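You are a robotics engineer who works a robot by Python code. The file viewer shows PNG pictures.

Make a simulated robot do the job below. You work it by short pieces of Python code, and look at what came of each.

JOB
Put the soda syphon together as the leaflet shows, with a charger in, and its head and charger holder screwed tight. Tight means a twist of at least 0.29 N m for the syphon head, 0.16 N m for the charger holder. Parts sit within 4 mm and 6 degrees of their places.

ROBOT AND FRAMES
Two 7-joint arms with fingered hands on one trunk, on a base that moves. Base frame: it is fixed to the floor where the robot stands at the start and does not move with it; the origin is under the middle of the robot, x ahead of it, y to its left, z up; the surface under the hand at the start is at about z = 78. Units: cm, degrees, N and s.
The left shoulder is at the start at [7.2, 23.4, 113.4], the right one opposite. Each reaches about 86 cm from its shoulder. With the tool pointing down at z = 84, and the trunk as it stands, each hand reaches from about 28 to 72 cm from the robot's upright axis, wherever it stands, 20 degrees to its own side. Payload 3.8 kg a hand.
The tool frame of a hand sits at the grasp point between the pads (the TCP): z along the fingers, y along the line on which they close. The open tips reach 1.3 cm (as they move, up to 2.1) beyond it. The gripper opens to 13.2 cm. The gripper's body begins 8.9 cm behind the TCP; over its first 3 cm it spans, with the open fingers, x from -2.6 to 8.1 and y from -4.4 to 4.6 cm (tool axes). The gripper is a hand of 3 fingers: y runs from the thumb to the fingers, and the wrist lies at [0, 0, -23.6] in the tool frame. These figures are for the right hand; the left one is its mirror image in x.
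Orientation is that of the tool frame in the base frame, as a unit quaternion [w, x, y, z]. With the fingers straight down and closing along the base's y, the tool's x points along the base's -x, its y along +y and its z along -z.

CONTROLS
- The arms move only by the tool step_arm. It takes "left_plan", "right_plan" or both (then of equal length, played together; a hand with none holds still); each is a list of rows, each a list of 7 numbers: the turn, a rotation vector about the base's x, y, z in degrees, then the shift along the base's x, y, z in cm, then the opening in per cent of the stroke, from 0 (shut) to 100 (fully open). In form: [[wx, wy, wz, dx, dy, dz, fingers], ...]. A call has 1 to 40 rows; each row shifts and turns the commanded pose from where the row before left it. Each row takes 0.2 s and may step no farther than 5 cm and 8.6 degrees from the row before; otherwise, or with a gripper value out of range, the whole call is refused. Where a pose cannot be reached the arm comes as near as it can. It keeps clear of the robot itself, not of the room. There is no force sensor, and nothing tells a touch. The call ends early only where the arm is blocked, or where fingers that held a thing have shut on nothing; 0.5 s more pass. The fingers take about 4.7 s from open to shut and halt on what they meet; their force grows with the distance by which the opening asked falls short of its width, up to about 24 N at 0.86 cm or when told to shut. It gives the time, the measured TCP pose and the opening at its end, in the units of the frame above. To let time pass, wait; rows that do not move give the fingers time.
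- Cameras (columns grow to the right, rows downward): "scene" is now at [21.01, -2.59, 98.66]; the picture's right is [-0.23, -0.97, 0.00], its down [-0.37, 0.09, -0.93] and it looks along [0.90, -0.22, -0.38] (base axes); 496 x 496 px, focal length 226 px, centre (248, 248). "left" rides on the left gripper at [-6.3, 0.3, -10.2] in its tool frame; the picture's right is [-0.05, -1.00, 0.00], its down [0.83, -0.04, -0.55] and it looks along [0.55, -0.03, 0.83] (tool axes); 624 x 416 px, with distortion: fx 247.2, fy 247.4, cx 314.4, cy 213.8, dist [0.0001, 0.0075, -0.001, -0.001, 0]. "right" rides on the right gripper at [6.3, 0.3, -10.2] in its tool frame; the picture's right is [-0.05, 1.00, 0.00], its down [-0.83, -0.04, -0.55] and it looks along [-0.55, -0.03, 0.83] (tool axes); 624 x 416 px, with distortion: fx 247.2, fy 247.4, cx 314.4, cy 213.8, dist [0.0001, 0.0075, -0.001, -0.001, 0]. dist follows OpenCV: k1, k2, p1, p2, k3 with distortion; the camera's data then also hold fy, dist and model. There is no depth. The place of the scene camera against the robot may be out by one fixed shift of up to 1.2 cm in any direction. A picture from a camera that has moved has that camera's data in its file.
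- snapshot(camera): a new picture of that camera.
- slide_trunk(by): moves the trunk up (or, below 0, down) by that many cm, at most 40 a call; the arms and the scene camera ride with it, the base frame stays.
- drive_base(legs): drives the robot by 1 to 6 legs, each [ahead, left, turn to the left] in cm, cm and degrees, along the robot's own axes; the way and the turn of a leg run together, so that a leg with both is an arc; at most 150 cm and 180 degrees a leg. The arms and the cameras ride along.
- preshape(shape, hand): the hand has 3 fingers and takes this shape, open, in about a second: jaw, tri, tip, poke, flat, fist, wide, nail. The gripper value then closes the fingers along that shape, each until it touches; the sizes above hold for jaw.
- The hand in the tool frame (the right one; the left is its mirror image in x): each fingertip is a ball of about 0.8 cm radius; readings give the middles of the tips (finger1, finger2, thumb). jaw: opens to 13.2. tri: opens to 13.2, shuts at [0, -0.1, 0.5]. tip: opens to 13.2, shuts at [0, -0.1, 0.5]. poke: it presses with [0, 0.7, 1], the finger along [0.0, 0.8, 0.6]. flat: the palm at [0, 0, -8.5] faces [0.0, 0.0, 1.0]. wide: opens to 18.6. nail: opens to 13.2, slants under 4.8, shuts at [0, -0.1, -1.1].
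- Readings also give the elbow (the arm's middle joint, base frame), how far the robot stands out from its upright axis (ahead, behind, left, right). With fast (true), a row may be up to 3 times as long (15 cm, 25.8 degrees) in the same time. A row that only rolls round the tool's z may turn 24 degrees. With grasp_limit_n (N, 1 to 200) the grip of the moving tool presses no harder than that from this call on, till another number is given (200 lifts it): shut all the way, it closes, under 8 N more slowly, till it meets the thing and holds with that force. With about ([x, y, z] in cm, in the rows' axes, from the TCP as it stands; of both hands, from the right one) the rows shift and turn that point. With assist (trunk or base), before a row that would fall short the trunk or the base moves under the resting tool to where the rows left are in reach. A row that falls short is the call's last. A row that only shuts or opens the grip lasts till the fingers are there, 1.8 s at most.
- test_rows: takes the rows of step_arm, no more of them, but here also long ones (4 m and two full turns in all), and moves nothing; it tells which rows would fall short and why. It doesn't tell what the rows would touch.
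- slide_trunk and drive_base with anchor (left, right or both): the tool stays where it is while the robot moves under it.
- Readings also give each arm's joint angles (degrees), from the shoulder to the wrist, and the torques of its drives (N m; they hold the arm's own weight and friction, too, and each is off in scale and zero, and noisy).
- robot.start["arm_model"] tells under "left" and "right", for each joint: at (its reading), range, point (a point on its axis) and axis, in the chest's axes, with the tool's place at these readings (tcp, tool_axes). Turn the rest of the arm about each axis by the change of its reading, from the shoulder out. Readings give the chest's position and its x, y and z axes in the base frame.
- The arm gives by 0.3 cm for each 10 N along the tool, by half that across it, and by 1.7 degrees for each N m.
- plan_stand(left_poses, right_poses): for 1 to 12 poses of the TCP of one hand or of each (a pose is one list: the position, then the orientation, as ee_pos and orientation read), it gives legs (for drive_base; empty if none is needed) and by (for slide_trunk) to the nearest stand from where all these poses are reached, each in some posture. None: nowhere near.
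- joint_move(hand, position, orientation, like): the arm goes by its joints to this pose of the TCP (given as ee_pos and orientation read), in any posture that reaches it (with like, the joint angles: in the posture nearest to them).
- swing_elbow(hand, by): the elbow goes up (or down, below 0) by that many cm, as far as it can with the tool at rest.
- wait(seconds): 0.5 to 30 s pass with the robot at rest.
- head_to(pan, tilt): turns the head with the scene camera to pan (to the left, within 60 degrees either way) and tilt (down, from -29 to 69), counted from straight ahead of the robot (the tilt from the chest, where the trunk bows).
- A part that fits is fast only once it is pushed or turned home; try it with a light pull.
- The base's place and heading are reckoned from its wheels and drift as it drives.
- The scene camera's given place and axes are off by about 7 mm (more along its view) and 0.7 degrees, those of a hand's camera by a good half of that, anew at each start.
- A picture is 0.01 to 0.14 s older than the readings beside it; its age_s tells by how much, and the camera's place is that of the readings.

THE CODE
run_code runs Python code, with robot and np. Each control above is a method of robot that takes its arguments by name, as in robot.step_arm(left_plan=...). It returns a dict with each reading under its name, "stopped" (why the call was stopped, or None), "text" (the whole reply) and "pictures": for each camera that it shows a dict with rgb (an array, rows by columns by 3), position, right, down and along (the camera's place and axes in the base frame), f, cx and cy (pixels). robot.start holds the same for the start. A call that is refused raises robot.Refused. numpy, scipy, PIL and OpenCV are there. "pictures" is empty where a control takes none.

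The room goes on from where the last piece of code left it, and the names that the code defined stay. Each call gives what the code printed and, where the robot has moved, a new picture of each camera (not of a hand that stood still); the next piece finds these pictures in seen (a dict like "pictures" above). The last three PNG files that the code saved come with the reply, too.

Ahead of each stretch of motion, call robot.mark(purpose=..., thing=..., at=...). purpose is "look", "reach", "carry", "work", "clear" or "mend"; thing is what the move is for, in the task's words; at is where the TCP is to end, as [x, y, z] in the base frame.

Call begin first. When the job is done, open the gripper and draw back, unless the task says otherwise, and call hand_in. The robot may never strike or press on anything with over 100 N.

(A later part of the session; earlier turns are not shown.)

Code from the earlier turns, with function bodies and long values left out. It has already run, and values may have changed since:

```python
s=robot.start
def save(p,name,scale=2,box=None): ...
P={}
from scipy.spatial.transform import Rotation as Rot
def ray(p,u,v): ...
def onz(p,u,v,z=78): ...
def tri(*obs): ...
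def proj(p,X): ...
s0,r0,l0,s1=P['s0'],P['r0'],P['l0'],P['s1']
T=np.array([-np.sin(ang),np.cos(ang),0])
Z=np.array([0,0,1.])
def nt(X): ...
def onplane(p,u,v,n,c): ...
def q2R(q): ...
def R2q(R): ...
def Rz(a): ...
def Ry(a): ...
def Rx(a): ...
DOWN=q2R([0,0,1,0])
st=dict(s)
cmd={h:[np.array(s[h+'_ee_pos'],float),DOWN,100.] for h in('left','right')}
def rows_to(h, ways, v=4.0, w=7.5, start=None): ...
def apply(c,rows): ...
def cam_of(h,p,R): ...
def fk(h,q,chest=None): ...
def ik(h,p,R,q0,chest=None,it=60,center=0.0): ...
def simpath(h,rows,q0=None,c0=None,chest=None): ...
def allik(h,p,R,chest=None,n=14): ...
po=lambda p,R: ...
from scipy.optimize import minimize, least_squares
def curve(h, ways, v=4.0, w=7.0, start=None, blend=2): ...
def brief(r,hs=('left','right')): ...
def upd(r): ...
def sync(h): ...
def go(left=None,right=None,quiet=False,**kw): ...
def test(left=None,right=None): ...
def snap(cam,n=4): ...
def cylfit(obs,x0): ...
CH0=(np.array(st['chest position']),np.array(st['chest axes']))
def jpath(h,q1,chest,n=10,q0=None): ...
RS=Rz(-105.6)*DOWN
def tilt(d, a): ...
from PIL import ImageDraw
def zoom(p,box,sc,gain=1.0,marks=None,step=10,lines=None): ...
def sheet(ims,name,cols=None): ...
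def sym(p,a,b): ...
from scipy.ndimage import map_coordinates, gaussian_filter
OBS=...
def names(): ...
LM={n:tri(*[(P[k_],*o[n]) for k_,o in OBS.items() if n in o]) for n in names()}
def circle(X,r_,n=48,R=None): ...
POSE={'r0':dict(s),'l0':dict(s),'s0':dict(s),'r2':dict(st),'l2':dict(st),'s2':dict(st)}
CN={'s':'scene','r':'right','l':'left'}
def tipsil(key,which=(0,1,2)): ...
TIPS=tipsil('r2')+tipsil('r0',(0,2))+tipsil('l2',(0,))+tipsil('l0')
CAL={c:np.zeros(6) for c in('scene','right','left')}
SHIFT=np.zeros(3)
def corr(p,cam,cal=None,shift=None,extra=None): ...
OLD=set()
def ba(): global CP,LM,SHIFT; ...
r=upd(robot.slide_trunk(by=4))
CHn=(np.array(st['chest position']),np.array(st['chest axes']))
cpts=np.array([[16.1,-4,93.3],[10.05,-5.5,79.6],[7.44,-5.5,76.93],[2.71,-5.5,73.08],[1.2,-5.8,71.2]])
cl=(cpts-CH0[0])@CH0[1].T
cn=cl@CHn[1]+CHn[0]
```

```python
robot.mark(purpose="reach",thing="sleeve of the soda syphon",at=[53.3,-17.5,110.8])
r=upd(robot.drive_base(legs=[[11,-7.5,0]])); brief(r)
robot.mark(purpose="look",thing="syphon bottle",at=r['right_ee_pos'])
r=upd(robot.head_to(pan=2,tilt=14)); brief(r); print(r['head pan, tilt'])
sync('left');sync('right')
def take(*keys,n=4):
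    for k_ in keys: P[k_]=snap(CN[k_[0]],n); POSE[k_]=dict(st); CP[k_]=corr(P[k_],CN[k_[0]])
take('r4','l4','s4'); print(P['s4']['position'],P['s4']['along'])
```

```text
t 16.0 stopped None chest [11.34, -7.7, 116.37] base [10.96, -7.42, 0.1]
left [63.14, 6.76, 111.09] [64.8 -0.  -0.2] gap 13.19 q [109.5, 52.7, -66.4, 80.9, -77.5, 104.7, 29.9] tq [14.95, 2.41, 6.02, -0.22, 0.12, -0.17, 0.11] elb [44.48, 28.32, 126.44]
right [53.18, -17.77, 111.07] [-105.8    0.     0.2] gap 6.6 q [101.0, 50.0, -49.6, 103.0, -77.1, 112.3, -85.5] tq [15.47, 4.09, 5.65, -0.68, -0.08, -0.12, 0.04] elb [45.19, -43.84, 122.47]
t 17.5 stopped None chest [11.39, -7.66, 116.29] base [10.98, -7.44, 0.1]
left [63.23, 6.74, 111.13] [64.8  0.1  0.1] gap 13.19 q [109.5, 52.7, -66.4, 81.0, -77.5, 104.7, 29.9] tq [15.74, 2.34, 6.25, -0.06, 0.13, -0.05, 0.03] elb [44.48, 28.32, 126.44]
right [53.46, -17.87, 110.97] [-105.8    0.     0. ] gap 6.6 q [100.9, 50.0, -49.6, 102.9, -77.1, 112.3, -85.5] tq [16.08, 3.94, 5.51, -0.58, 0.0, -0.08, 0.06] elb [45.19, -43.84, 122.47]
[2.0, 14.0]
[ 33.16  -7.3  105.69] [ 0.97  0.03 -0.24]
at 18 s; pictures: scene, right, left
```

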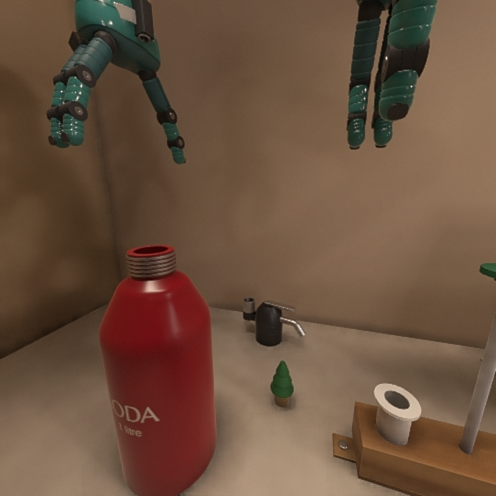

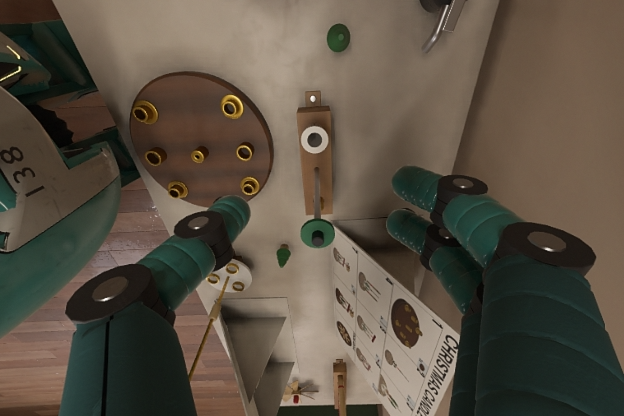

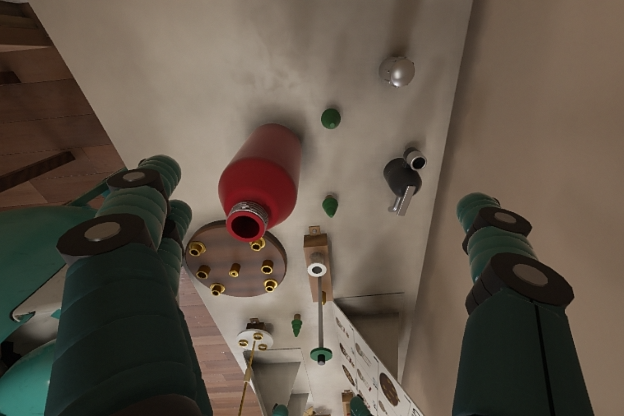

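```python
RIN=dict(A=.68,B=.68,F=.68,G=.68,C=.95,E=.95,D=.33,sleeve=1.0,neck=1.42,inlet=.93)
def gray(p): return gaussian_filter(np.sqrt(p['rgb'].astype(float)@[.5,.35,.15]),0.5)
def holefit(p,X,r_,win=6,sign=1,dr=.1,R=None,img=None):
    g=gray(p) if img is None else img; a=proj(p,circle(X,r_+dr,40,R)); b=proj(p,circle(X,r_-dr,40,R))
    def sc(d): return sign*(map_coordinates(g,(a+d).T[::-1],order=1,mode='nearest')-map_coordinates(g,(b+d).T[::-1],order=1,mode='nearest')).mean()
    ds=[np.array([i,j]) for i in np.arange(-win,win+.1,.5) for j in np.arange(-win,win+.1,.5)]; d=max(ds,key=sc)
    ds=[d+np.array([i,j]) for i in np.arange(-.5,.51,.1) for j in np.arange(-.5,.51,.1)]; d=max(ds,key=sc)
    return tuple(proj(p,X)+d)
LM['neck']=np.array([52.73,1.44,100.46])
for k_ in('r3','l3','s3'): CP[k_]=corr(P[k_],CN[k_[0]])
want={'r3':'A B C D E G sleeve','l3':'A B C D E F G sleeve neck inlet','s3':'B C D E F G sleeve','r4':'A B C D E F G sleeve','l4':'A C D E F G sleeve neck inlet','s4':'sleeve neck inlet','l2':'neck'}
ims=[]
for k_,ns in want.items():
    for n in ns.split():
        u,v=holefit(CP[k_],LM[n],RIN[n]); OBS.setdefault(k_,{})[n]=(u,v)
        c=proj(CP[k_],circle(LM[n],RIN[n],12)); d=np.array([u,v])-proj(CP[k_],LM[n])
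        im=zoom(P[k_],(int(u)-20,int(v)-20,int(u)+21,int(v)+21),4,1.3,c+d,0); ImageDraw.Draw(im).text((2,2),k_+' '+n+' '+str(d.round(1)),fill='white'); ims.append(im)
sheet(ims,'a.png',9)
zoom(P['s4'],(90,230,496,496),4,1.3).save('b.png')
sheet([zoom(P['l4'],(360,40,450,225),7,1.5),zoom(P['r4'],(280,80,370,265),7,1.5)],'c.png')
```

```text
at 18 s; pictures: a.png, b.png, c.png
```

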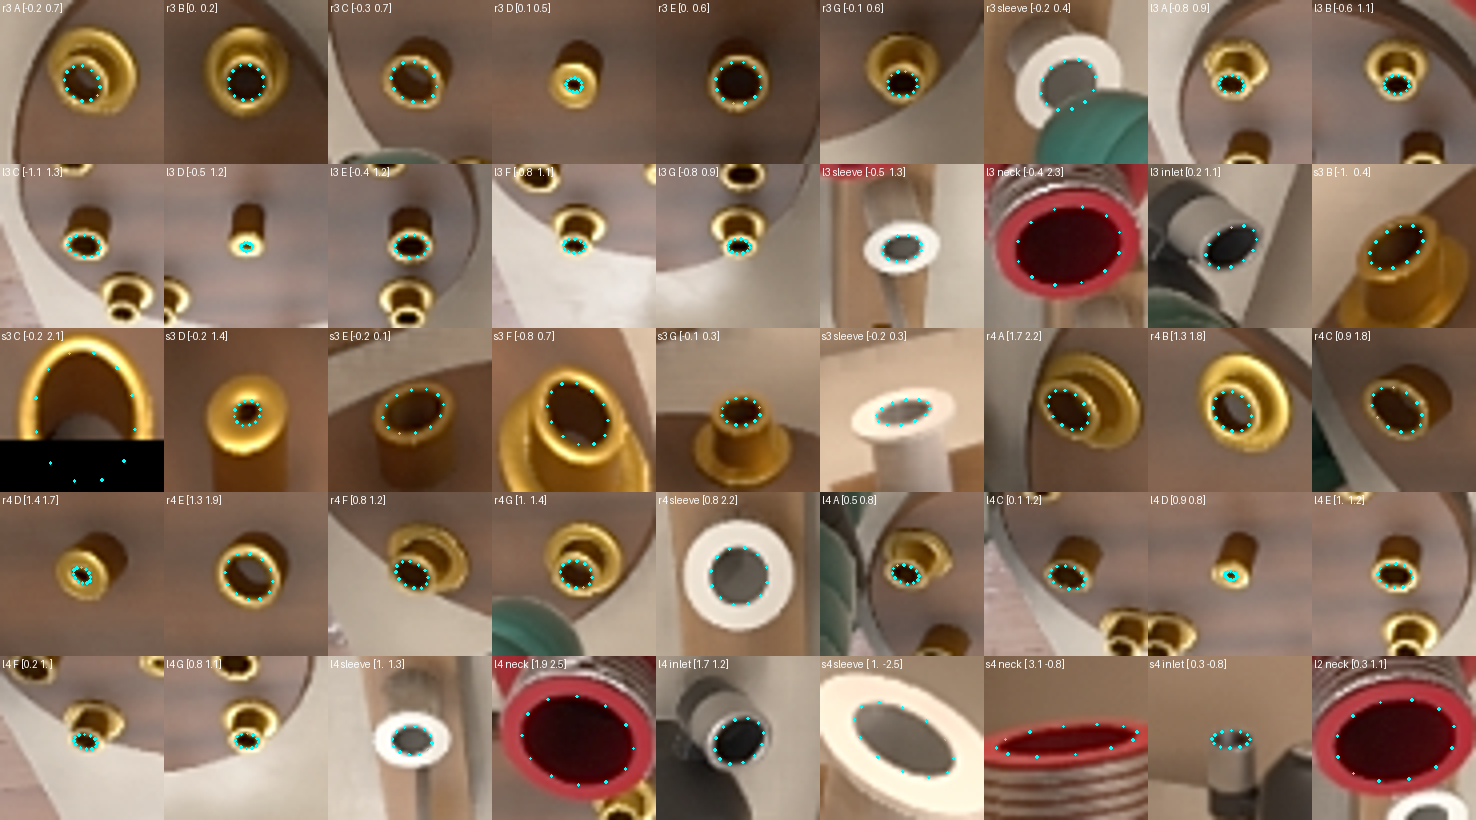

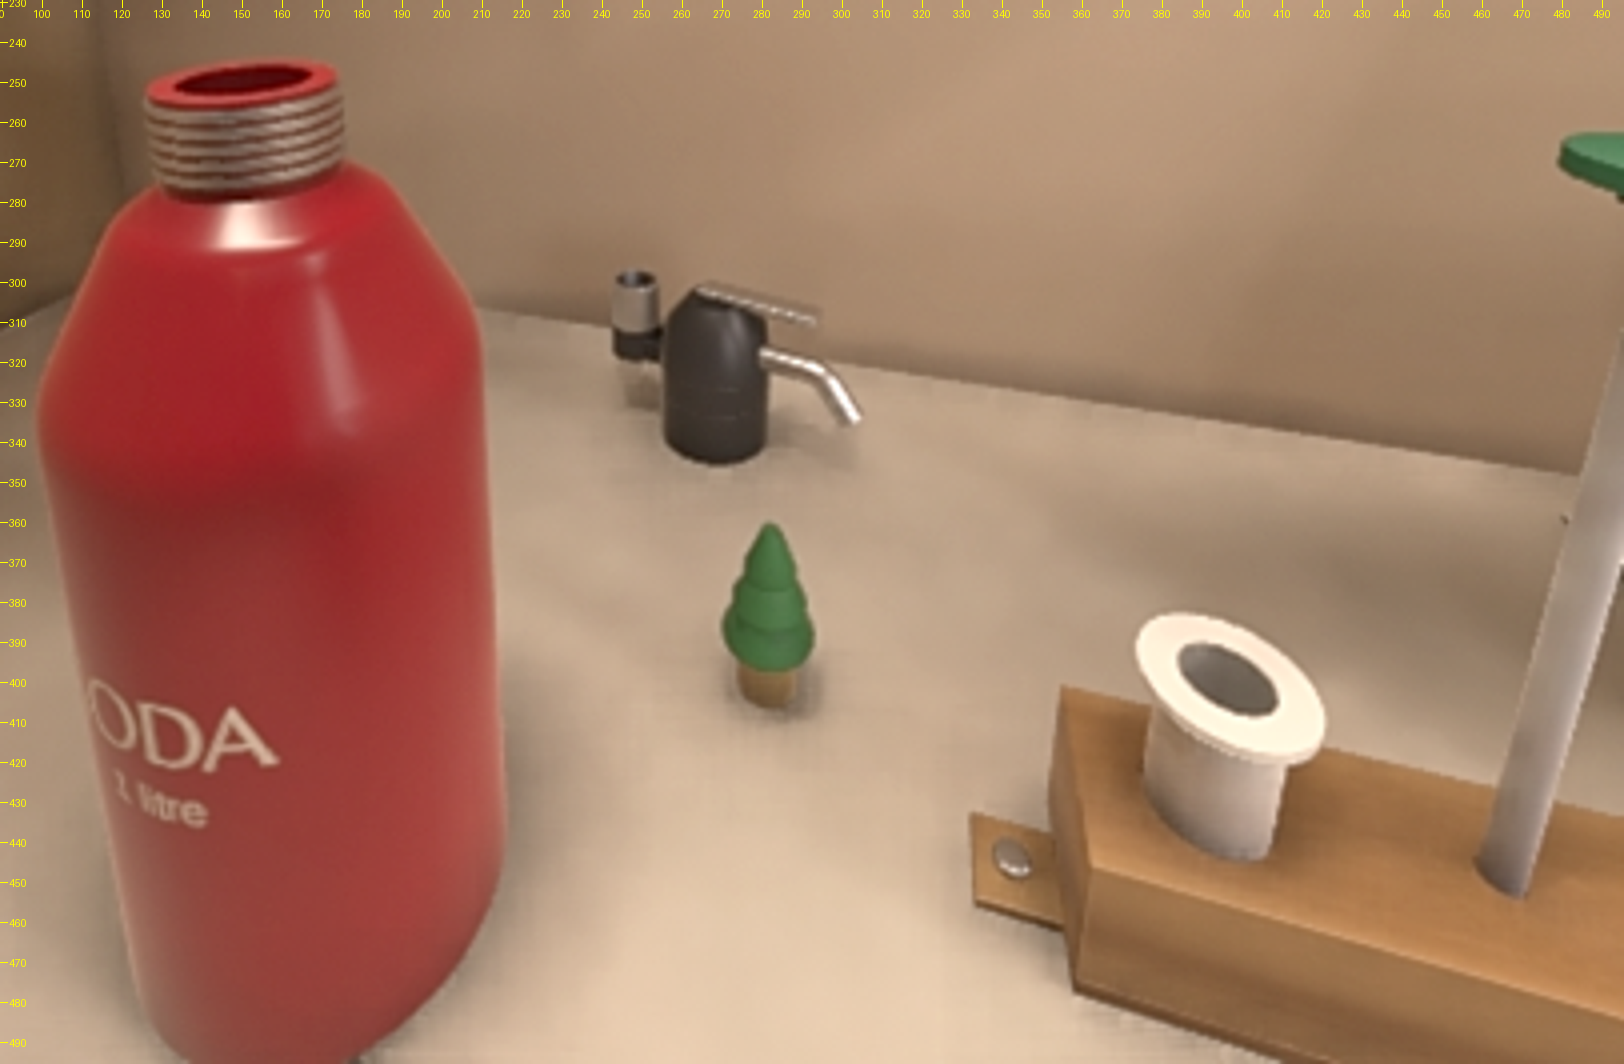

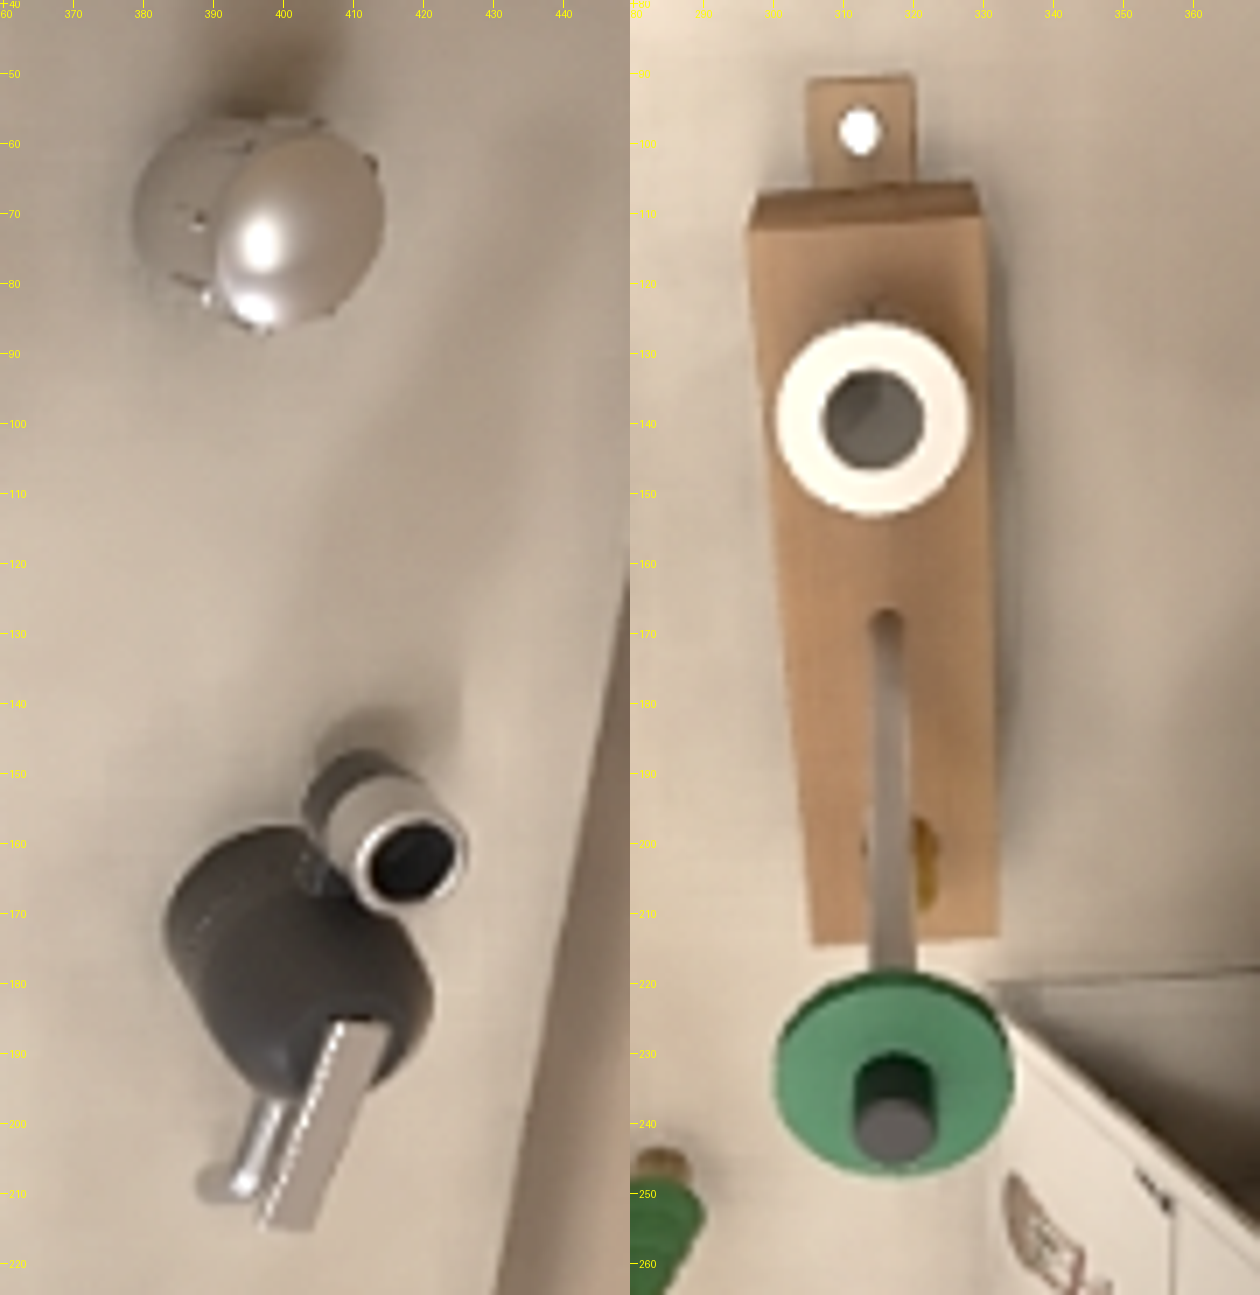

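```python
OBS['s3'].pop('C'); OBS['l2']['neck']=(375.3,275.9); OBS['s0']['neck']=(144,137.3)
OBS['s4'].update(screw=(342.6,443.6),tree1=(282,360.8),neck=(150.5,249.8)); OBS['r4'].update(screw=(312.3,98.2),tube=(317.3,241.2))
OLD={k_ for k_ in OBS if k_[1] in '0123'}
ba()
def cfit(obs,x0):
    # obs: (cam,u,v) points on a horizontal circle; x0=(x,y,z,r)
    f=lambda x:[np.linalg.norm(onz(p,u,v,x[2])[:2]-x[:2])-x[3] for p,u,v in obs]
    r_=least_squares(f,x0); return r_.x,r_.fun
c4,d4,e4=CP['s4'],CP['r4'],CP['l4']
def axd(p,u,v,X):
    # signed distance of a ray from the upright axis through X, and height where it passes
    o,d=ray(p,u,v); n=np.array([-d[1],d[0]]); L=np.linalg.norm(n); n/=L; t=(np.array(X)[:2]-o[:2])@d[:2]/L**2
    return round(float((o[:2]-np.array(X)[:2])@n),2),round(float(o[2]+t*d[2]),2)
print('sleeve body',axd(c4,376,415,LM['sleeve']),axd(c4,409.2,430,LM['sleeve']),'flange',onz(d4,300.4,139,LM['sleeve'][2])-LM['sleeve'],'bore',onz(d4,307,139.3,LM['sleeve'][2])-LM['sleeve'])
print('neck',axd(c4,126,253,LM['neck']),axd(c4,173.7,248,LM['neck']),'bore',axd(c4,133.2,251,LM['neck']),axd(c4,167.5,248,LM['neck']),'thread end',axd(c4,129.5,275,LM['neck']),axd(c4,175.5,269,LM['neck']))
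print('bottle',axd(c4,99.5,345,LM['neck']),axd(c4,120.5,465,LM['neck']),axd(c4,210.3,325,LM['neck']),axd(c4,215.5,435,LM['neck']))
print('rack top',tri((c4,355,401),(d4,330.2,110.6)),tri((c4,362.3,445.5),(d4,296.3,112.3)),'bottom',tri((c4,358,477),(d4,297.8,107.3)))
print('tube',axd(c4,459.3,442,LM['tube']),axd(c4,472,450,LM['tube']),axd(c4,479,268,LM['tube']),onz(d4,317.3,233.6,99.4),onz(d4,300.2,233.2,99.4),onz(d4,311.3,241,100.7))
```

```text
{'s0': 0.73, 's2': 0.88, 'r0': 0.62, 'r2': 0.51, 'l2': 0.37, 'r3': 0.22, 'l3': 0.25, 's3': 0.44, 'r4': 0.19, 'l4': 0.26, 's4': 0.57, 'tips': 0.37, 'prior': 0.42}
{'scene': array([ 0.48, -0.04,  0.3 ,  0.2 ,  0.18,  0.5 ]), 'right': array([-0.24, -0.29,  0.6 ,  0.25,  0.04, -0.08]), 'left': array([-0.46, -0.11,  0.28,  0.11,  0.28, -0.15])} [ 0.22 -0.22 -0.21] odo [ 0.17 -0.21  0.01]
sd [0.16 0.36 0.21 0.21 0.22 0.16 0.07 0.08 0.1  0.17 0.17 0.19 0.1  0.07 0.13 0.18 0.17 0.19 0.2  0.2  0.39 0.11 0.16 0.14]
  s0 [ 0.04 -0.01  0.01  0.   -0.06  0.02]
  s2 [-0.03  0.04 -0.01  0.   -0.03  0.03]
  r0 [-0.03  0.04  0.04  0.06  0.   -0.  ]
  r2 [-0.01 -0.04 -0.   -0.02  0.06  0.07]
  l2 [ 0.01  0.01  0.05 -0.09 -0.04 -0.01]
  r3 [-0.01 -0.   -0.02  0.01 -0.02 -0.05]
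  l3 [ 0.02 -0.   -0.05  0.07 -0.04  0.05]
  s3 [ 0.01 -0.03  0.01 -0.04  0.03  0.01]
  r4 [ 0.04  0.01  0.01  0.04 -0.04  0.02]
  l4 [-0.02 -0.01 -0.02  0.02  0.01  0.01]
  s4 [-0.01 -0.   -0.01  0.04  0.07 -0.08]
A [ 28.38 -11.04  82.03] [0.14 0.15 0.17]
B [ 41.06 -14.53  81.95] [0.12 0.12 0.17]
C [ 25.83 -17.25  82.13] [0.15 0.15 0.18]
D [ 32.96 -19.17  82.58] [0.14 0.14 0.17]
E [ 40.12 -21.1   82.15] [0.12 0.13 0.18]
F [ 24.77 -23.86  81.9 ] [0.16 0.16 0.19]
G [ 37.58 -27.27  81.97] [0.14 0.14 0.19]
inlet [74.55 -6.85 84.98] [0.15 0.14 0.2 ]
neck [ 52.81   1.18 100.57] [0.11 0.11 0.12]
screw [ 52.9  -17.6   78.52] [0.12 0.12 0.21]
sleeve [ 51.83 -21.67  85.91] [0.11 0.12 0.17]
tree1 [ 58.52 -11.51  84.34] [0.12 0.12 0.18]
tube [ 50.22 -27.46 100.78] [0.11 0.12 0.14]
sleeve body (1.38, 82.98) (-1.41, 83.25) flange [-1.81  0.7   0.  ] bore [-0.95  0.36  0.  ]
neck (1.93, 100.54) (-1.95, 100.56) bore (1.37, 100.63) (-1.42, 100.59) thread end (1.9, 98.57) (-1.94, 98.54)
bottle (4.86, 93.14) (5.01, 79.79) (-4.83, 92.47) (-4.74, 78.13)
rack top (array([ 55.02, -19.51,  82.06]), [0.01, 0.01]) (array([ 50.25, -18.14,  82.12]), [0.01, 0.01]) bottom (array([ 50.23, -18.17,  78.07]), [0.0, 0.0])
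tube (0.37, 82.46) (-0.49, 82.46) (1.89, 99.32) [ 50.19 -27.54  99.4 ] [ 48.46 -26.9   99.4 ] [ 49.61 -27.3  100.7 ]
at 18 s; pictures: none, as the robot has not moved
```

```python
def dirv(a): return np.array([np.cos(np.radians(a)),np.sin(np.radians(a)),0])
def tmax(pts):
    S_,E,W=pts[1],pts[3],pts[5]; a=(W-S_)/np.linalg.norm(W-S_); c=S_+a*((E-S_)@a); return c@T+np.linalg.norm(E-c)*np.sqrt(1-(a@T)**2)
NK=LM['neck'].copy(); al=-120
RLg=tilt(dirv(al),63)*Rz(al+180)*DOWN; zt=RLg.apply([0,0,1])
pLg=np.array([NK[0],NK[1],88.5])-0.2*zt
rowsL=curve('left',[([61,12,103],tilt(dirv(al),35)*Rz(al+180)*DOWN,100),(pLg-8*zt,RLg,100),(pLg,RLg,100)],v=2.5,w=5.5)
for o in simpath('left',rowsL): print(o[0].round(),round(o[1],2),nt(o[2][3]).round(1),round(tmax(o[2]),1))
SL=LM['sleeve'].copy(); RS=Rz(-105.6)*DOWN
rowsR=curve('right',[(SL+1.8*T+[0,0,18],RS,47),(SL+1.5*T+[0,0,6],RS,45)],v=1.5)
print(test(left=rowsL,right=rowsR))
```

```text
[109.  54. -66.  81. -77. 104.  29.] 0.01 [ 34.8  39.9 126.1] 39.9
[106.  55. -65.  81. -75. 103.  27.] 0.0 [ 34.2  40.9 125.2] 40.9
[103.  57. -63.  81. -72. 101.  24.] 0.0 [ 33.3  42.2 123.9] 42.2
[ 99.  59. -61.  81. -69.  99.  21.] 0.0 [ 32.4  43.4 122.6] 43.4
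[ 95.  61. -60.  80. -65.  98.  17.] 0.0 [ 31.5  44.4 121.2] 44.4
[ 92.  62. -58.  78. -62.  97.  13.] 0.0 [ 30.7  45.2 119.9] 45.2
[ 88.  62. -57.  77. -59.  96.   9.] 0.0 [ 30.1  45.7 118.4] 45.8
[ 84.  62. -56.  76. -56.  95.   6.] 0.0 [ 29.6  46.1 116.8] 46.2
[ 80.  62. -55.  75. -53.  94.   3.] 0.0 [ 29.1  46.3 115. ] 46.5
[ 76.  61. -55.  75. -50.  92.   1.] 0.0 [ 28.8  46.4 113. ] 46.6
[ 72.  59. -54.  74. -47.  91.  -2.] 0.0 [ 28.5  46.2 110.9] 46.5
[ 69.  57. -54.  72. -45.  90.  -5.] 0.0 [ 28.2  45.8 108.9] 46.2
[ 66.  55. -54.  73. -44.  89.  -6.] 0.0 [ 28.   45.5 107.3] 46.0
[ 64.  54. -54.  75. -44.  86.  -6.] 0.0 [ 27.8  45.2 106.2] 45.7
[ 63.  53. -55.  78. -45.  82.  -5.] 0.0 [ 27.7  44.9 105.4] 45.5
[ 62.  53. -55.  80. -46.  80.  -4.] 0.0 [ 27.7  44.7 104.9] 45.3
[ 62.  52. -55.  81. -46.  79.  -4.] 0.01 [ 27.7  44.5 104.6] 45.2
every row is in reach
left fingertips at the last pose, as now bent (base frame): [[46.5, 5.0, 87.3], [45.9, 4.1, 89.4], [59.2, -2.8, 88.3]]
right fingertips at the last pose, as now bent (base frame): [[56.4, -20.1, 91.4], [55.7, -22.4, 91.4], [48.0, -19.0, 91.5]]
at 18 s; pictures: scene
```

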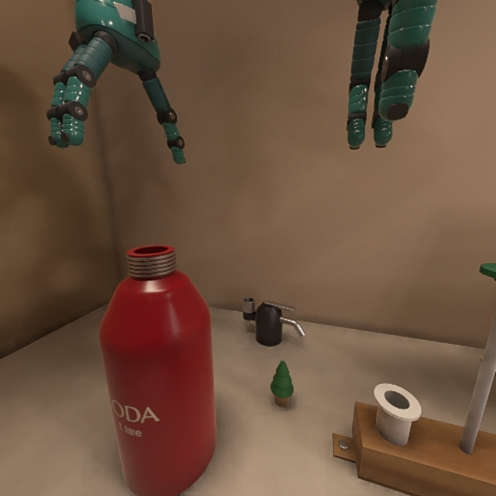

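```python
robot.mark(purpose="reach",thing="syphon bottle (left hand) and sleeve (right hand)",at=[*map(float,pLg)])
r=go(left=rowsL,right=rowsR); print(nt(r['left_elbow']))
take('r5','l5','s5')
def over(k_,items,box,sc,gain=1.3):
    pts=np.vstack([np.atleast_2d(proj(CP[k_],i)) for i in items]); return zoom(P[k_],box,sc,gain,pts)
def tips(h,S=None):
    S=S or st; return np.array(S[h+'_ee_pos'])+q2R(S[h+'_orientation']).apply(S[h+'_fingertips'])
over('s5',[tips('left'),tips('right'),circle(SL,1.93,16),circle(NK,1.95,16)],(0,0,496,496),3).save('a.png')
over('r5',[tips('right'),circle(SL,1.93,16)],(180,60,460,280),4).save('b.png')
```

```text
left err [-0.2  -0.02 -0.07] [ 0.34 -0.02  0.18]
right err [-0.12  0.1  -0.28] [ 0.    0.   -0.25]
t 21.3 stopped None chest [11.41, -7.67, 116.41] base [10.98, -7.43, 0.1]
left [52.7, 1.31, 88.52] [60.5 62.7  0.3] gap 13.19 q [62.5, 52.5, -56.9, 80.7, -45.4, 78.3, -4.3] tq [13.07, 5.07, 6.68, 2.34, 1.08, -0.15, 0.18] elb [39.06, 35.38, 104.92]
right [52.11, -20.12, 91.63] [-105.8    0.     0. ] gap 6.02 q [87.3, 56.0, -69.3, 115.6, -92.5, 88.5, -86.1] tq [15.29, 4.85, 6.19, 0.59, 0.02, -0.08, 0.05] elb [42.89, -48.53, 116.17]
  * left joints allow a turn about the tool's z of [180.0, -220.0]
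  * right joints allow a turn about the tool's z of [260.0, -80.0]
[ 28.11  44.58 104.92]
at 21 s; pictures: scene, right, left, a.png, b.png
```

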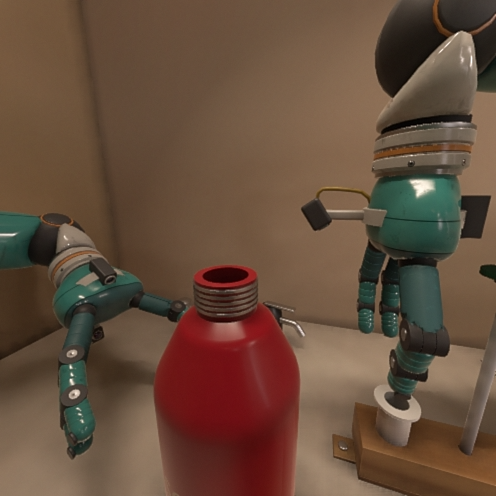

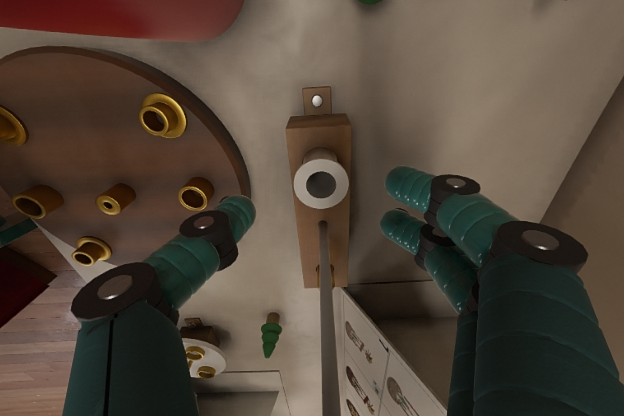

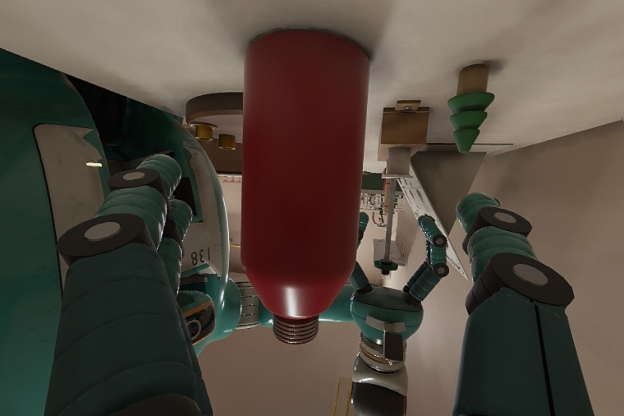

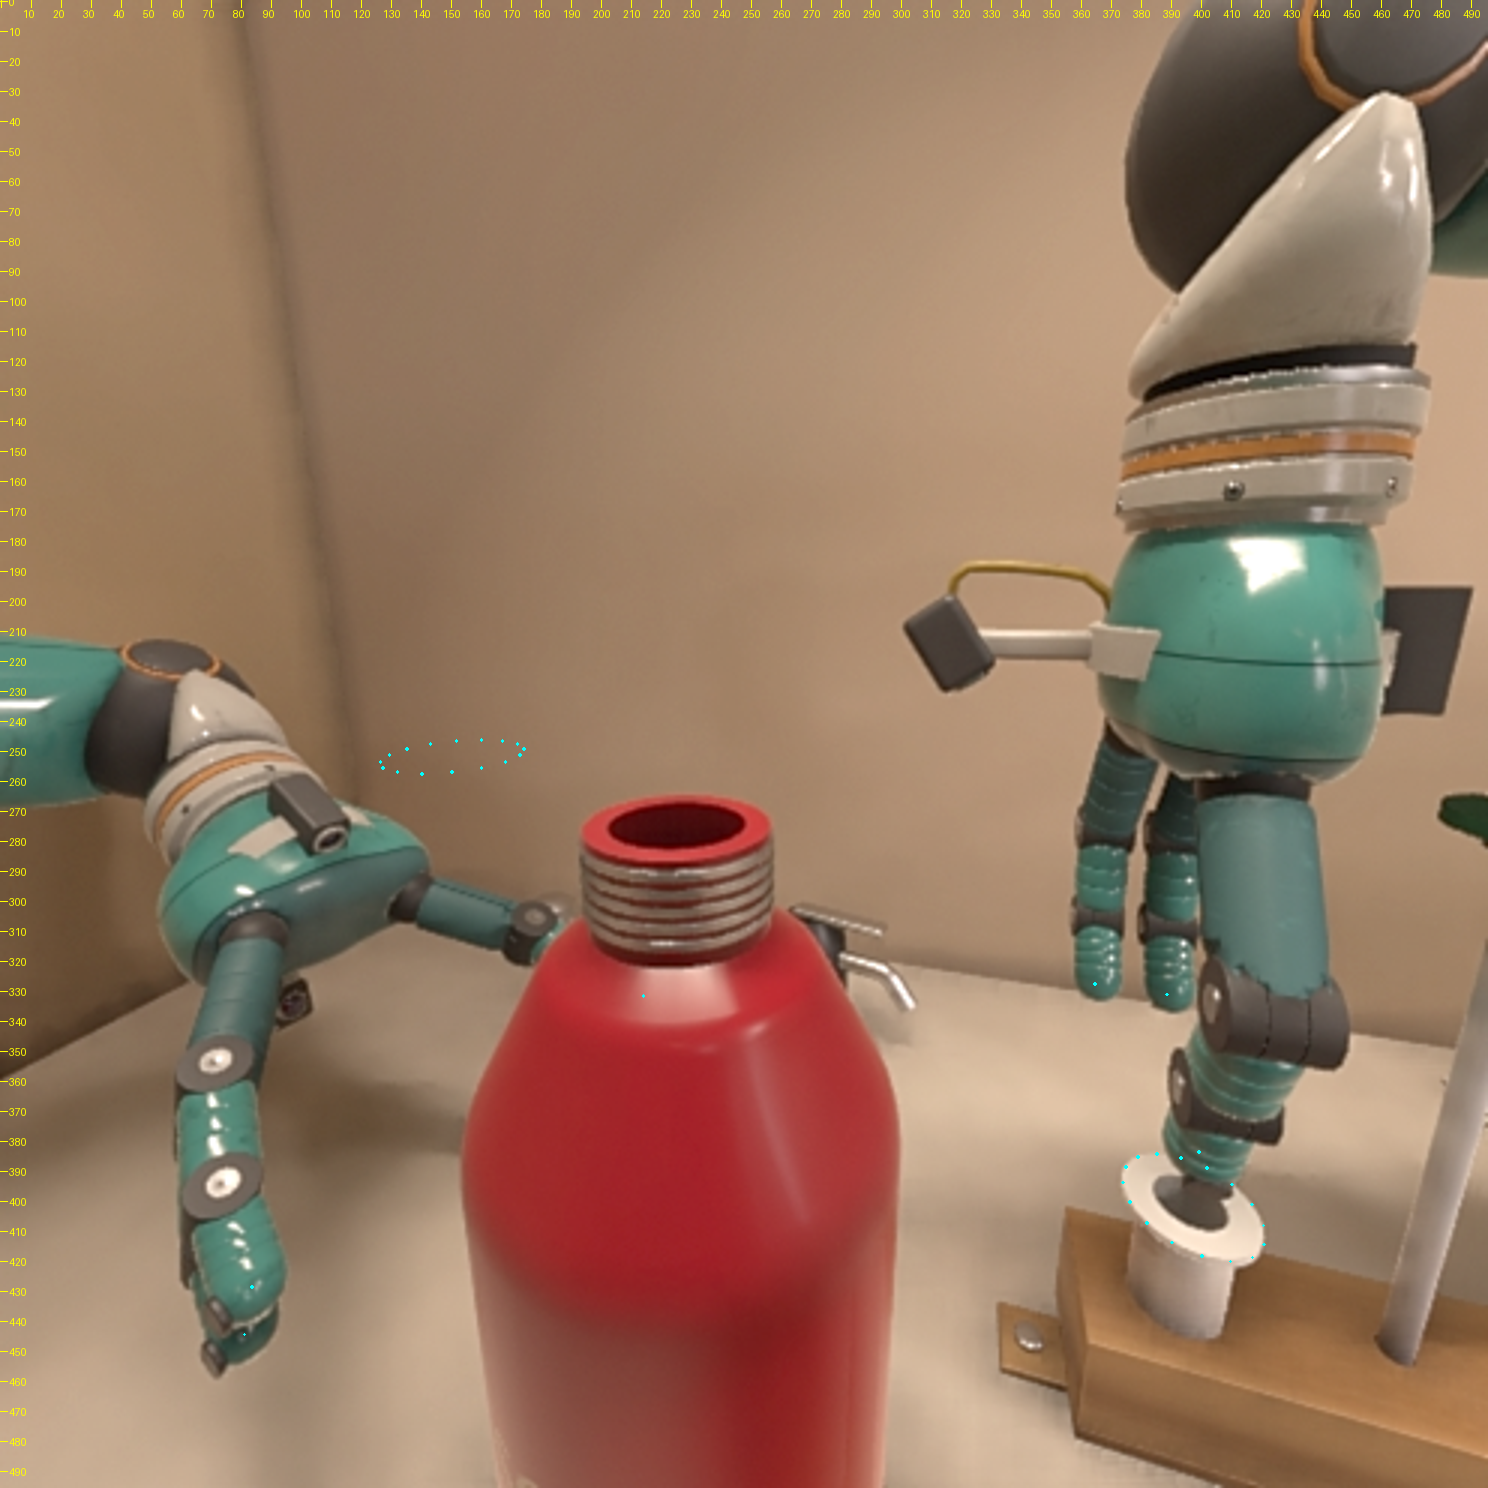

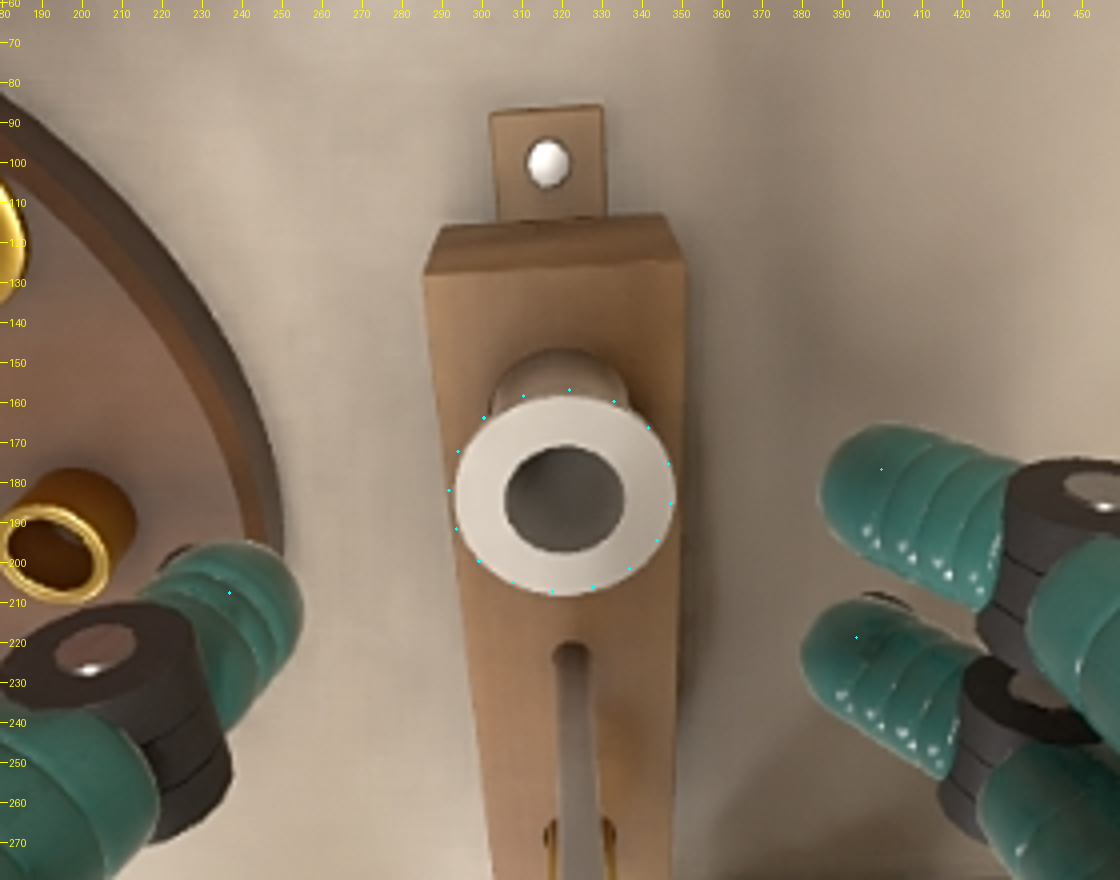

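```python
c5,d5,e5=CP['s5'],CP['r5'],CP['l5']
print('neck from scene',onz(c5,225.3,275.3,100.57))
print(cylfit([(c5,154,395),(c5,164,475),(c5,299.5,385),(c5,295,475),(e5,245,70),(e5,241,250),(e5,369,70),(e5,358,250)],[48,-6,4.85]))
print(onz(d5,200,41,78.1),onz(d5,243,0,78.1),onz(d5,60,46,80),onz(d5,130,55,80))
p=snap('scene',1); print(np.abs(p['rgb'].astype(int)-P['s5']['rgb']).max())
over('r5',[[LM[n] for n in 'ABCDEFG'],LM['screw']],(0,0,420,300),3,1.8).save('a.png')
over('l5',[LM['tree1'],LM['sleeve'],LM['tube'],LM['B']],(100,0,524,416),3,1.8).save('b.png')
```

```text
neck from scene [ 46.9   -6.16 100.57]
(array([47.06, -6.16,  4.88]), array([-0.  ,  0.03, -0.02,  0.02, -0.04,  0.02, -0.08,  0.07]))
[ 45.82 -10.94  78.1 ] [50.09 -9.87 78.1 ] [37.01 -8.45 80.  ] [ 41.25 -10.35  80.  ]
5
at 21 s; pictures: a.png, b.png
```

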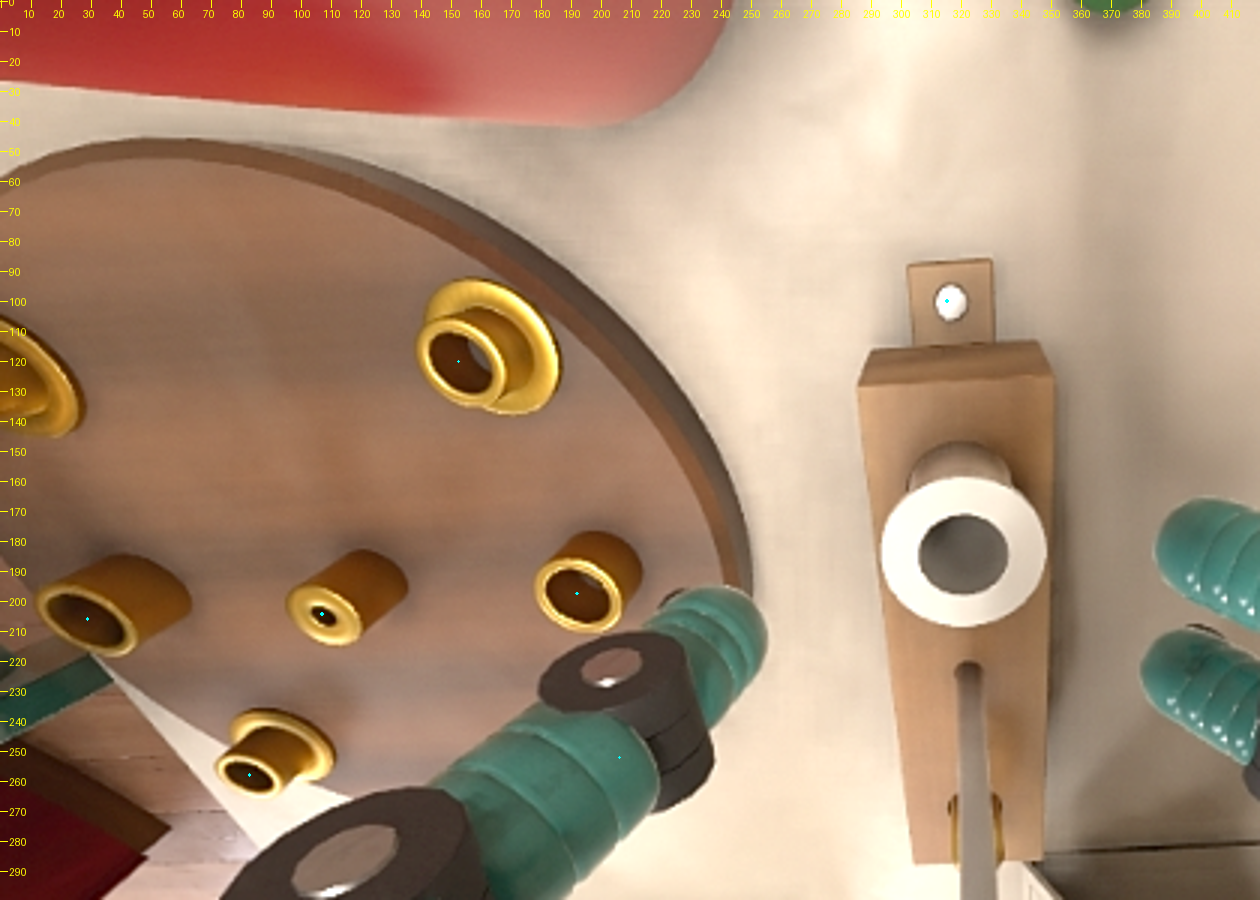

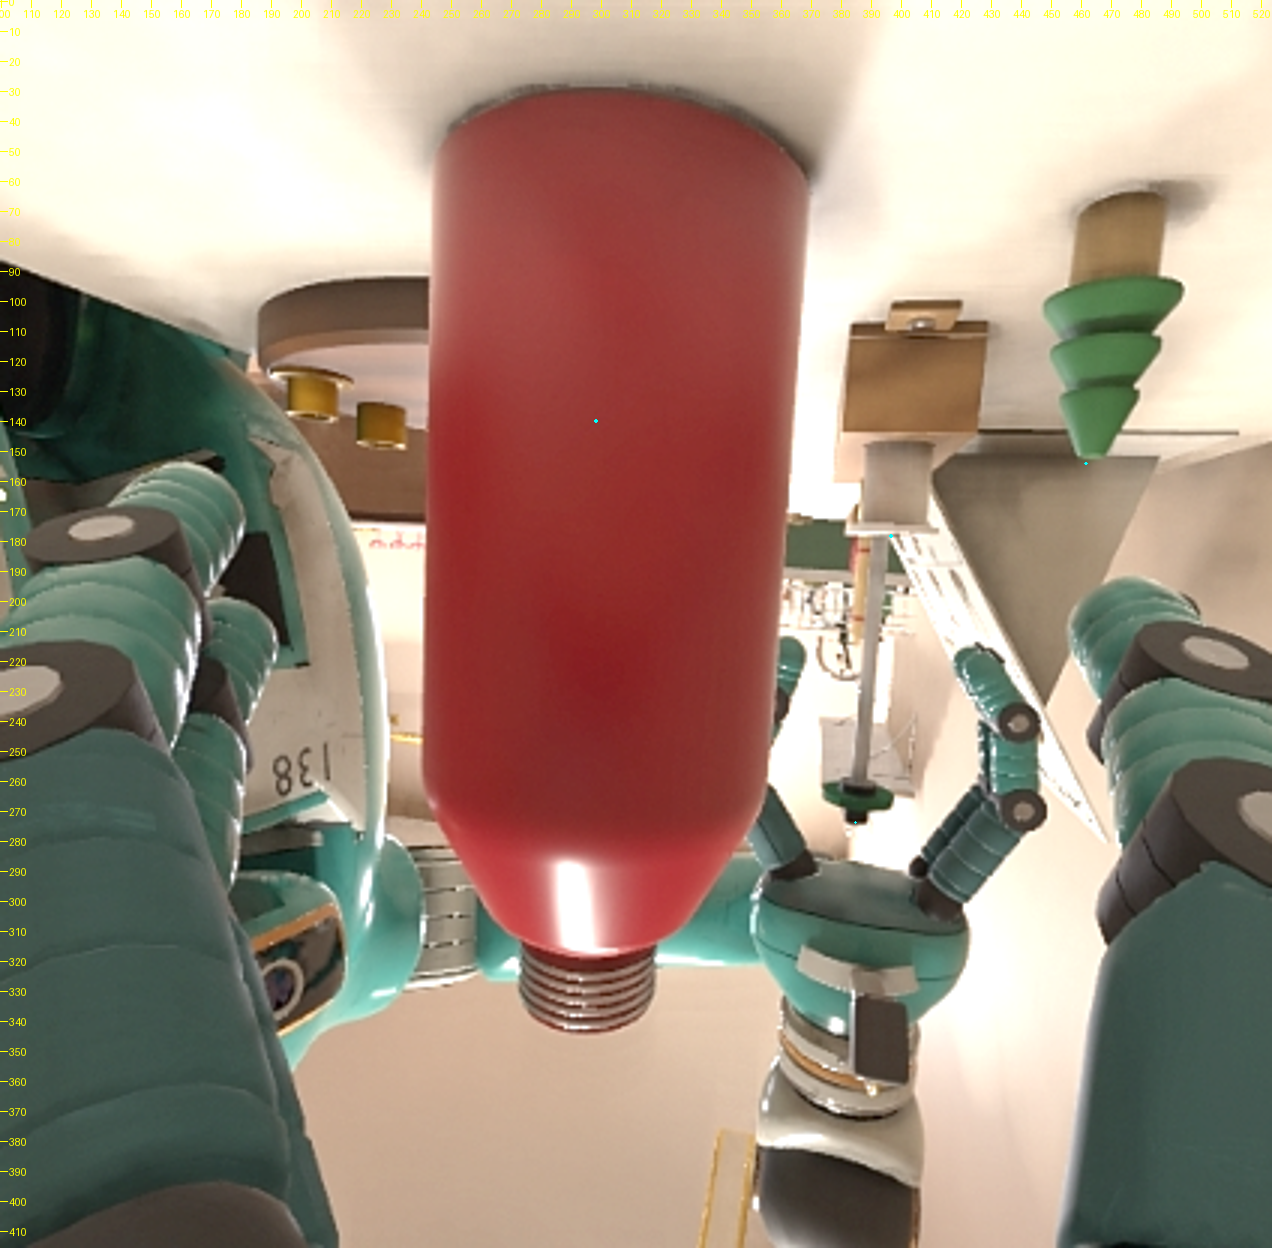

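```python
NK0=NK.copy(); NK=np.array([47.0,-6.16,100.57])
pLg=np.array([NK[0],NK[1],88.5])-0.2*zt
robot.mark(purpose="reach",thing="syphon bottle",at=[*map(float,pLg)])
def neck_now(X=None):
    c=corr(snap('scene',1),'scene'); X=NK if X is None else X
    return onz(c,*holefit(c,X,1.4,win=8),X[2])
side=np.cross(dirv(al),Z)
p0=cmd['left'][0]; d=pLg-p0; lat=side*(d@side)
r=go(left=rows_to('left',[(p0+lat*.8+(d-lat)*0.3,RLg,100)],v=1.2),quiet=True); n_=neck_now(); print(n_)
if np.linalg.norm(n_-NK)<0.3:
    r=go(left=curve('left',[(pLg,RLg,100)],v=1.3)); n_=neck_now(); print(n_)
```

```text
[ 47.11  -6.13 100.57]
left err [-0.1  -0.15 -0.  ] [ 0.27 -0.1   0.31]
t 23.9 stopped None chest [11.41, -7.67, 116.41] base [10.98, -7.43, 0.1]
left [46.99, -6.16, 88.59] [60.4 62.7  0.1] gap 13.19 q [61.2, 50.6, -59.5, 96.5, -50.7, 64.4, 6.5] tq [12.86, 3.27, 6.76, 2.77, 0.99, -0.24, 0.15] elb [38.59, 34.79, 103.88]
  * left joints allow a turn about the tool's z of [190.0, -230.0]
[ 47.11  -6.14 100.57]
at 24 s; pictures: scene, left
```

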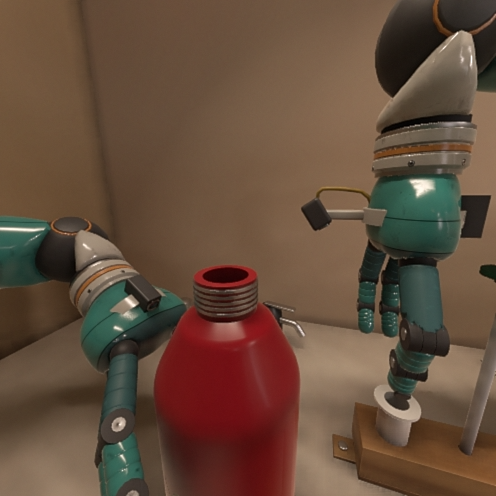

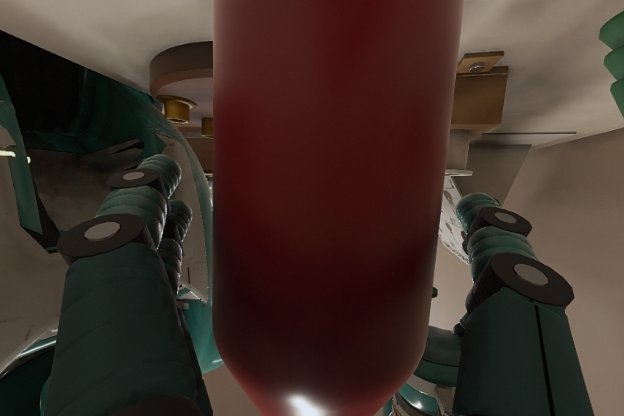

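```python
r=go(left=[[0,0,0,0,0,0,0]]*2); print(r['left_fingertips']); print(neck_now())
Rr=q2R(st['right_orientation']); pr=np.array(st['right_ee_pos']); yy=Rr.apply([0,1,0])
for nm,u,v,y in(('box top',490,195,-.8),('box bot',480,237,-.8),('box top',490,195,.8),('cam',301,209,0),('cam bot',316,230,0)):
    print(nm,Rr.inv().apply(onplane(c5,u,v,yy,pr@yy+y)-pr))
print('flange',axd(c5,371,172,pr),axd(c5,469,165,pr),axd(c5,476,128,pr),axd(c5,375,128,pr),'wrist',axd(c5,375,55,pr))
for n in 'BCDEF': OBS.setdefault('r5',{})[n]=holefit(d5,LM[n],RIN[n],win=3)
OBS['r5'].update(sleeve=holefit(d5,LM['sleeve'],1.02),screw=(316.3,100.3))
OBS['l5']=dict(sleeve=(397,177.2),tube=(385,273.3),tree1=(461.6,152))
ba()
```

```text
left err [-0.13 -0.13 -0.02] [ 0.28 -0.05  0.09]
t 26.8 stopped None chest [11.4, -7.67, 116.41] base [10.98, -7.44, 0.1]
left [46.96, -6.14, 88.57] [60.3 62.7  0.2] gap 8.69 q [61.2, 50.5, -59.5, 96.4, -50.7, 64.6, 6.4] tq [13.49, 3.28, 7.41, 2.42, 1.14, -0.5, 0.11] elb [38.59, 34.79, 103.88]
  * left joints allow a turn about the tool's z of [190.0, -230.0]
[[-1.18, 5.19, 0.46], [1.16, 5.31, 0.47], [-0.03, -5.25, 0.41]]
[ 47.11  -6.14 100.57]
box top [ -4.41  -0.8  -13.6 ]
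box bot [ -4.42  -0.8  -10.66]
box top [ -5.29   0.8  -13.57]
cam [  8.29   0.   -12.42]
cam bot [  6.89   0.   -10.57]
flange (2.94, 107.1) (-2.95, 107.23) (-2.91, 109.49) (3.01, 110.37) wrist (3.57, 115.33)
{'s0': 0.75, 's2': 0.9, 'r0': 0.63, 'r2': 0.52, 'l2': 0.38, 'r3': 0.22, 'l3': 0.25, 's3': 0.42, 'r4': 0.2, 'l4': 0.24, 's4': 0.59, 'r5': 0.21, 'l5': 0.28, 'tips': 0.35, 'prior': 0.42}
{'scene': array([ 0.49, -0.02,  0.31,  0.18,  0.19,  0.5 ]), 'right': array([-0.26, -0.31,  0.63,  0.24,  0.07, -0.08]), 'left': array([-0.44, -0.09,  0.3 ,  0.14,  0.25, -0.15])} [ 0.22 -0.25 -0.22] odo [ 0.17 -0.24  0.03]
sd [0.16 0.36 0.2  0.2  0.21 0.15 0.07 0.07 0.09 0.15 0.15 0.18 0.09 0.07 0.12 0.15 0.16 0.18 0.19 0.2  0.39 0.09 0.14 0.12]
  s0 [ 0.03 -0.    0.01  0.01 -0.06  0.02]
  s2 [-0.03  0.04 -0.01 -0.01 -0.02  0.03]
  r0 [-0.03  0.03  0.04  0.03  0.02 -0.03]
  r2 [-0.01 -0.04 -0.01 -0.03  0.06  0.07]
  l2 [ 0.01  0.01  0.04 -0.09 -0.03  0.01]
  r3 [-0.   -0.01 -0.01  0.   -0.02 -0.05]
  l3 [ 0.02  0.   -0.06  0.07 -0.04  0.07]
  s3 [ 0.01 -0.03  0.   -0.04  0.03  0.  ]
  r4 [ 0.05  0.    0.02  0.01 -0.04  0.02]
  l4 [-0.02 -0.01 -0.02  0.01  0.    0.03]
  s4 [-0.01 -0.01 -0.01  0.05  0.07 -0.08]
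  r5 [-0.03  0.03 -0.05  0.03 -0.01  0.02]
  l5 [ 0.01 -0.01  0.04 -0.03 -0.03 -0.02]
A [ 28.36 -11.09  81.98] [0.11 0.12 0.12]
B [ 41.05 -14.58  81.89] [0.09 0.1  0.12]
C [ 25.81 -17.29  82.09] [0.11 0.13 0.13]
D [ 32.95 -19.23  82.52] [0.1  0.11 0.12]
E [ 40.11 -21.16  82.1 ] [0.09 0.1  0.12]
F [ 24.75 -23.9   81.87] [0.11 0.13 0.14]
G [ 37.58 -27.33  81.91] [0.1  0.12 0.14]
inlet [74.57 -6.89 84.91] [0.13 0.12 0.15]
neck [ 52.81   1.13 100.53] [0.09 0.1  0.09]
screw [ 52.92 -17.65  78.43] [0.09 0.1  0.15]
sleeve [ 51.83 -21.73  85.85] [0.08 0.09 0.12]
tree1 [ 58.52 -11.55  84.27] [0.09 0.1  0.11]
tube [ 50.22 -27.51 100.74] [0.09 0.1  0.11]
at 27 s; pictures: scene, left
```

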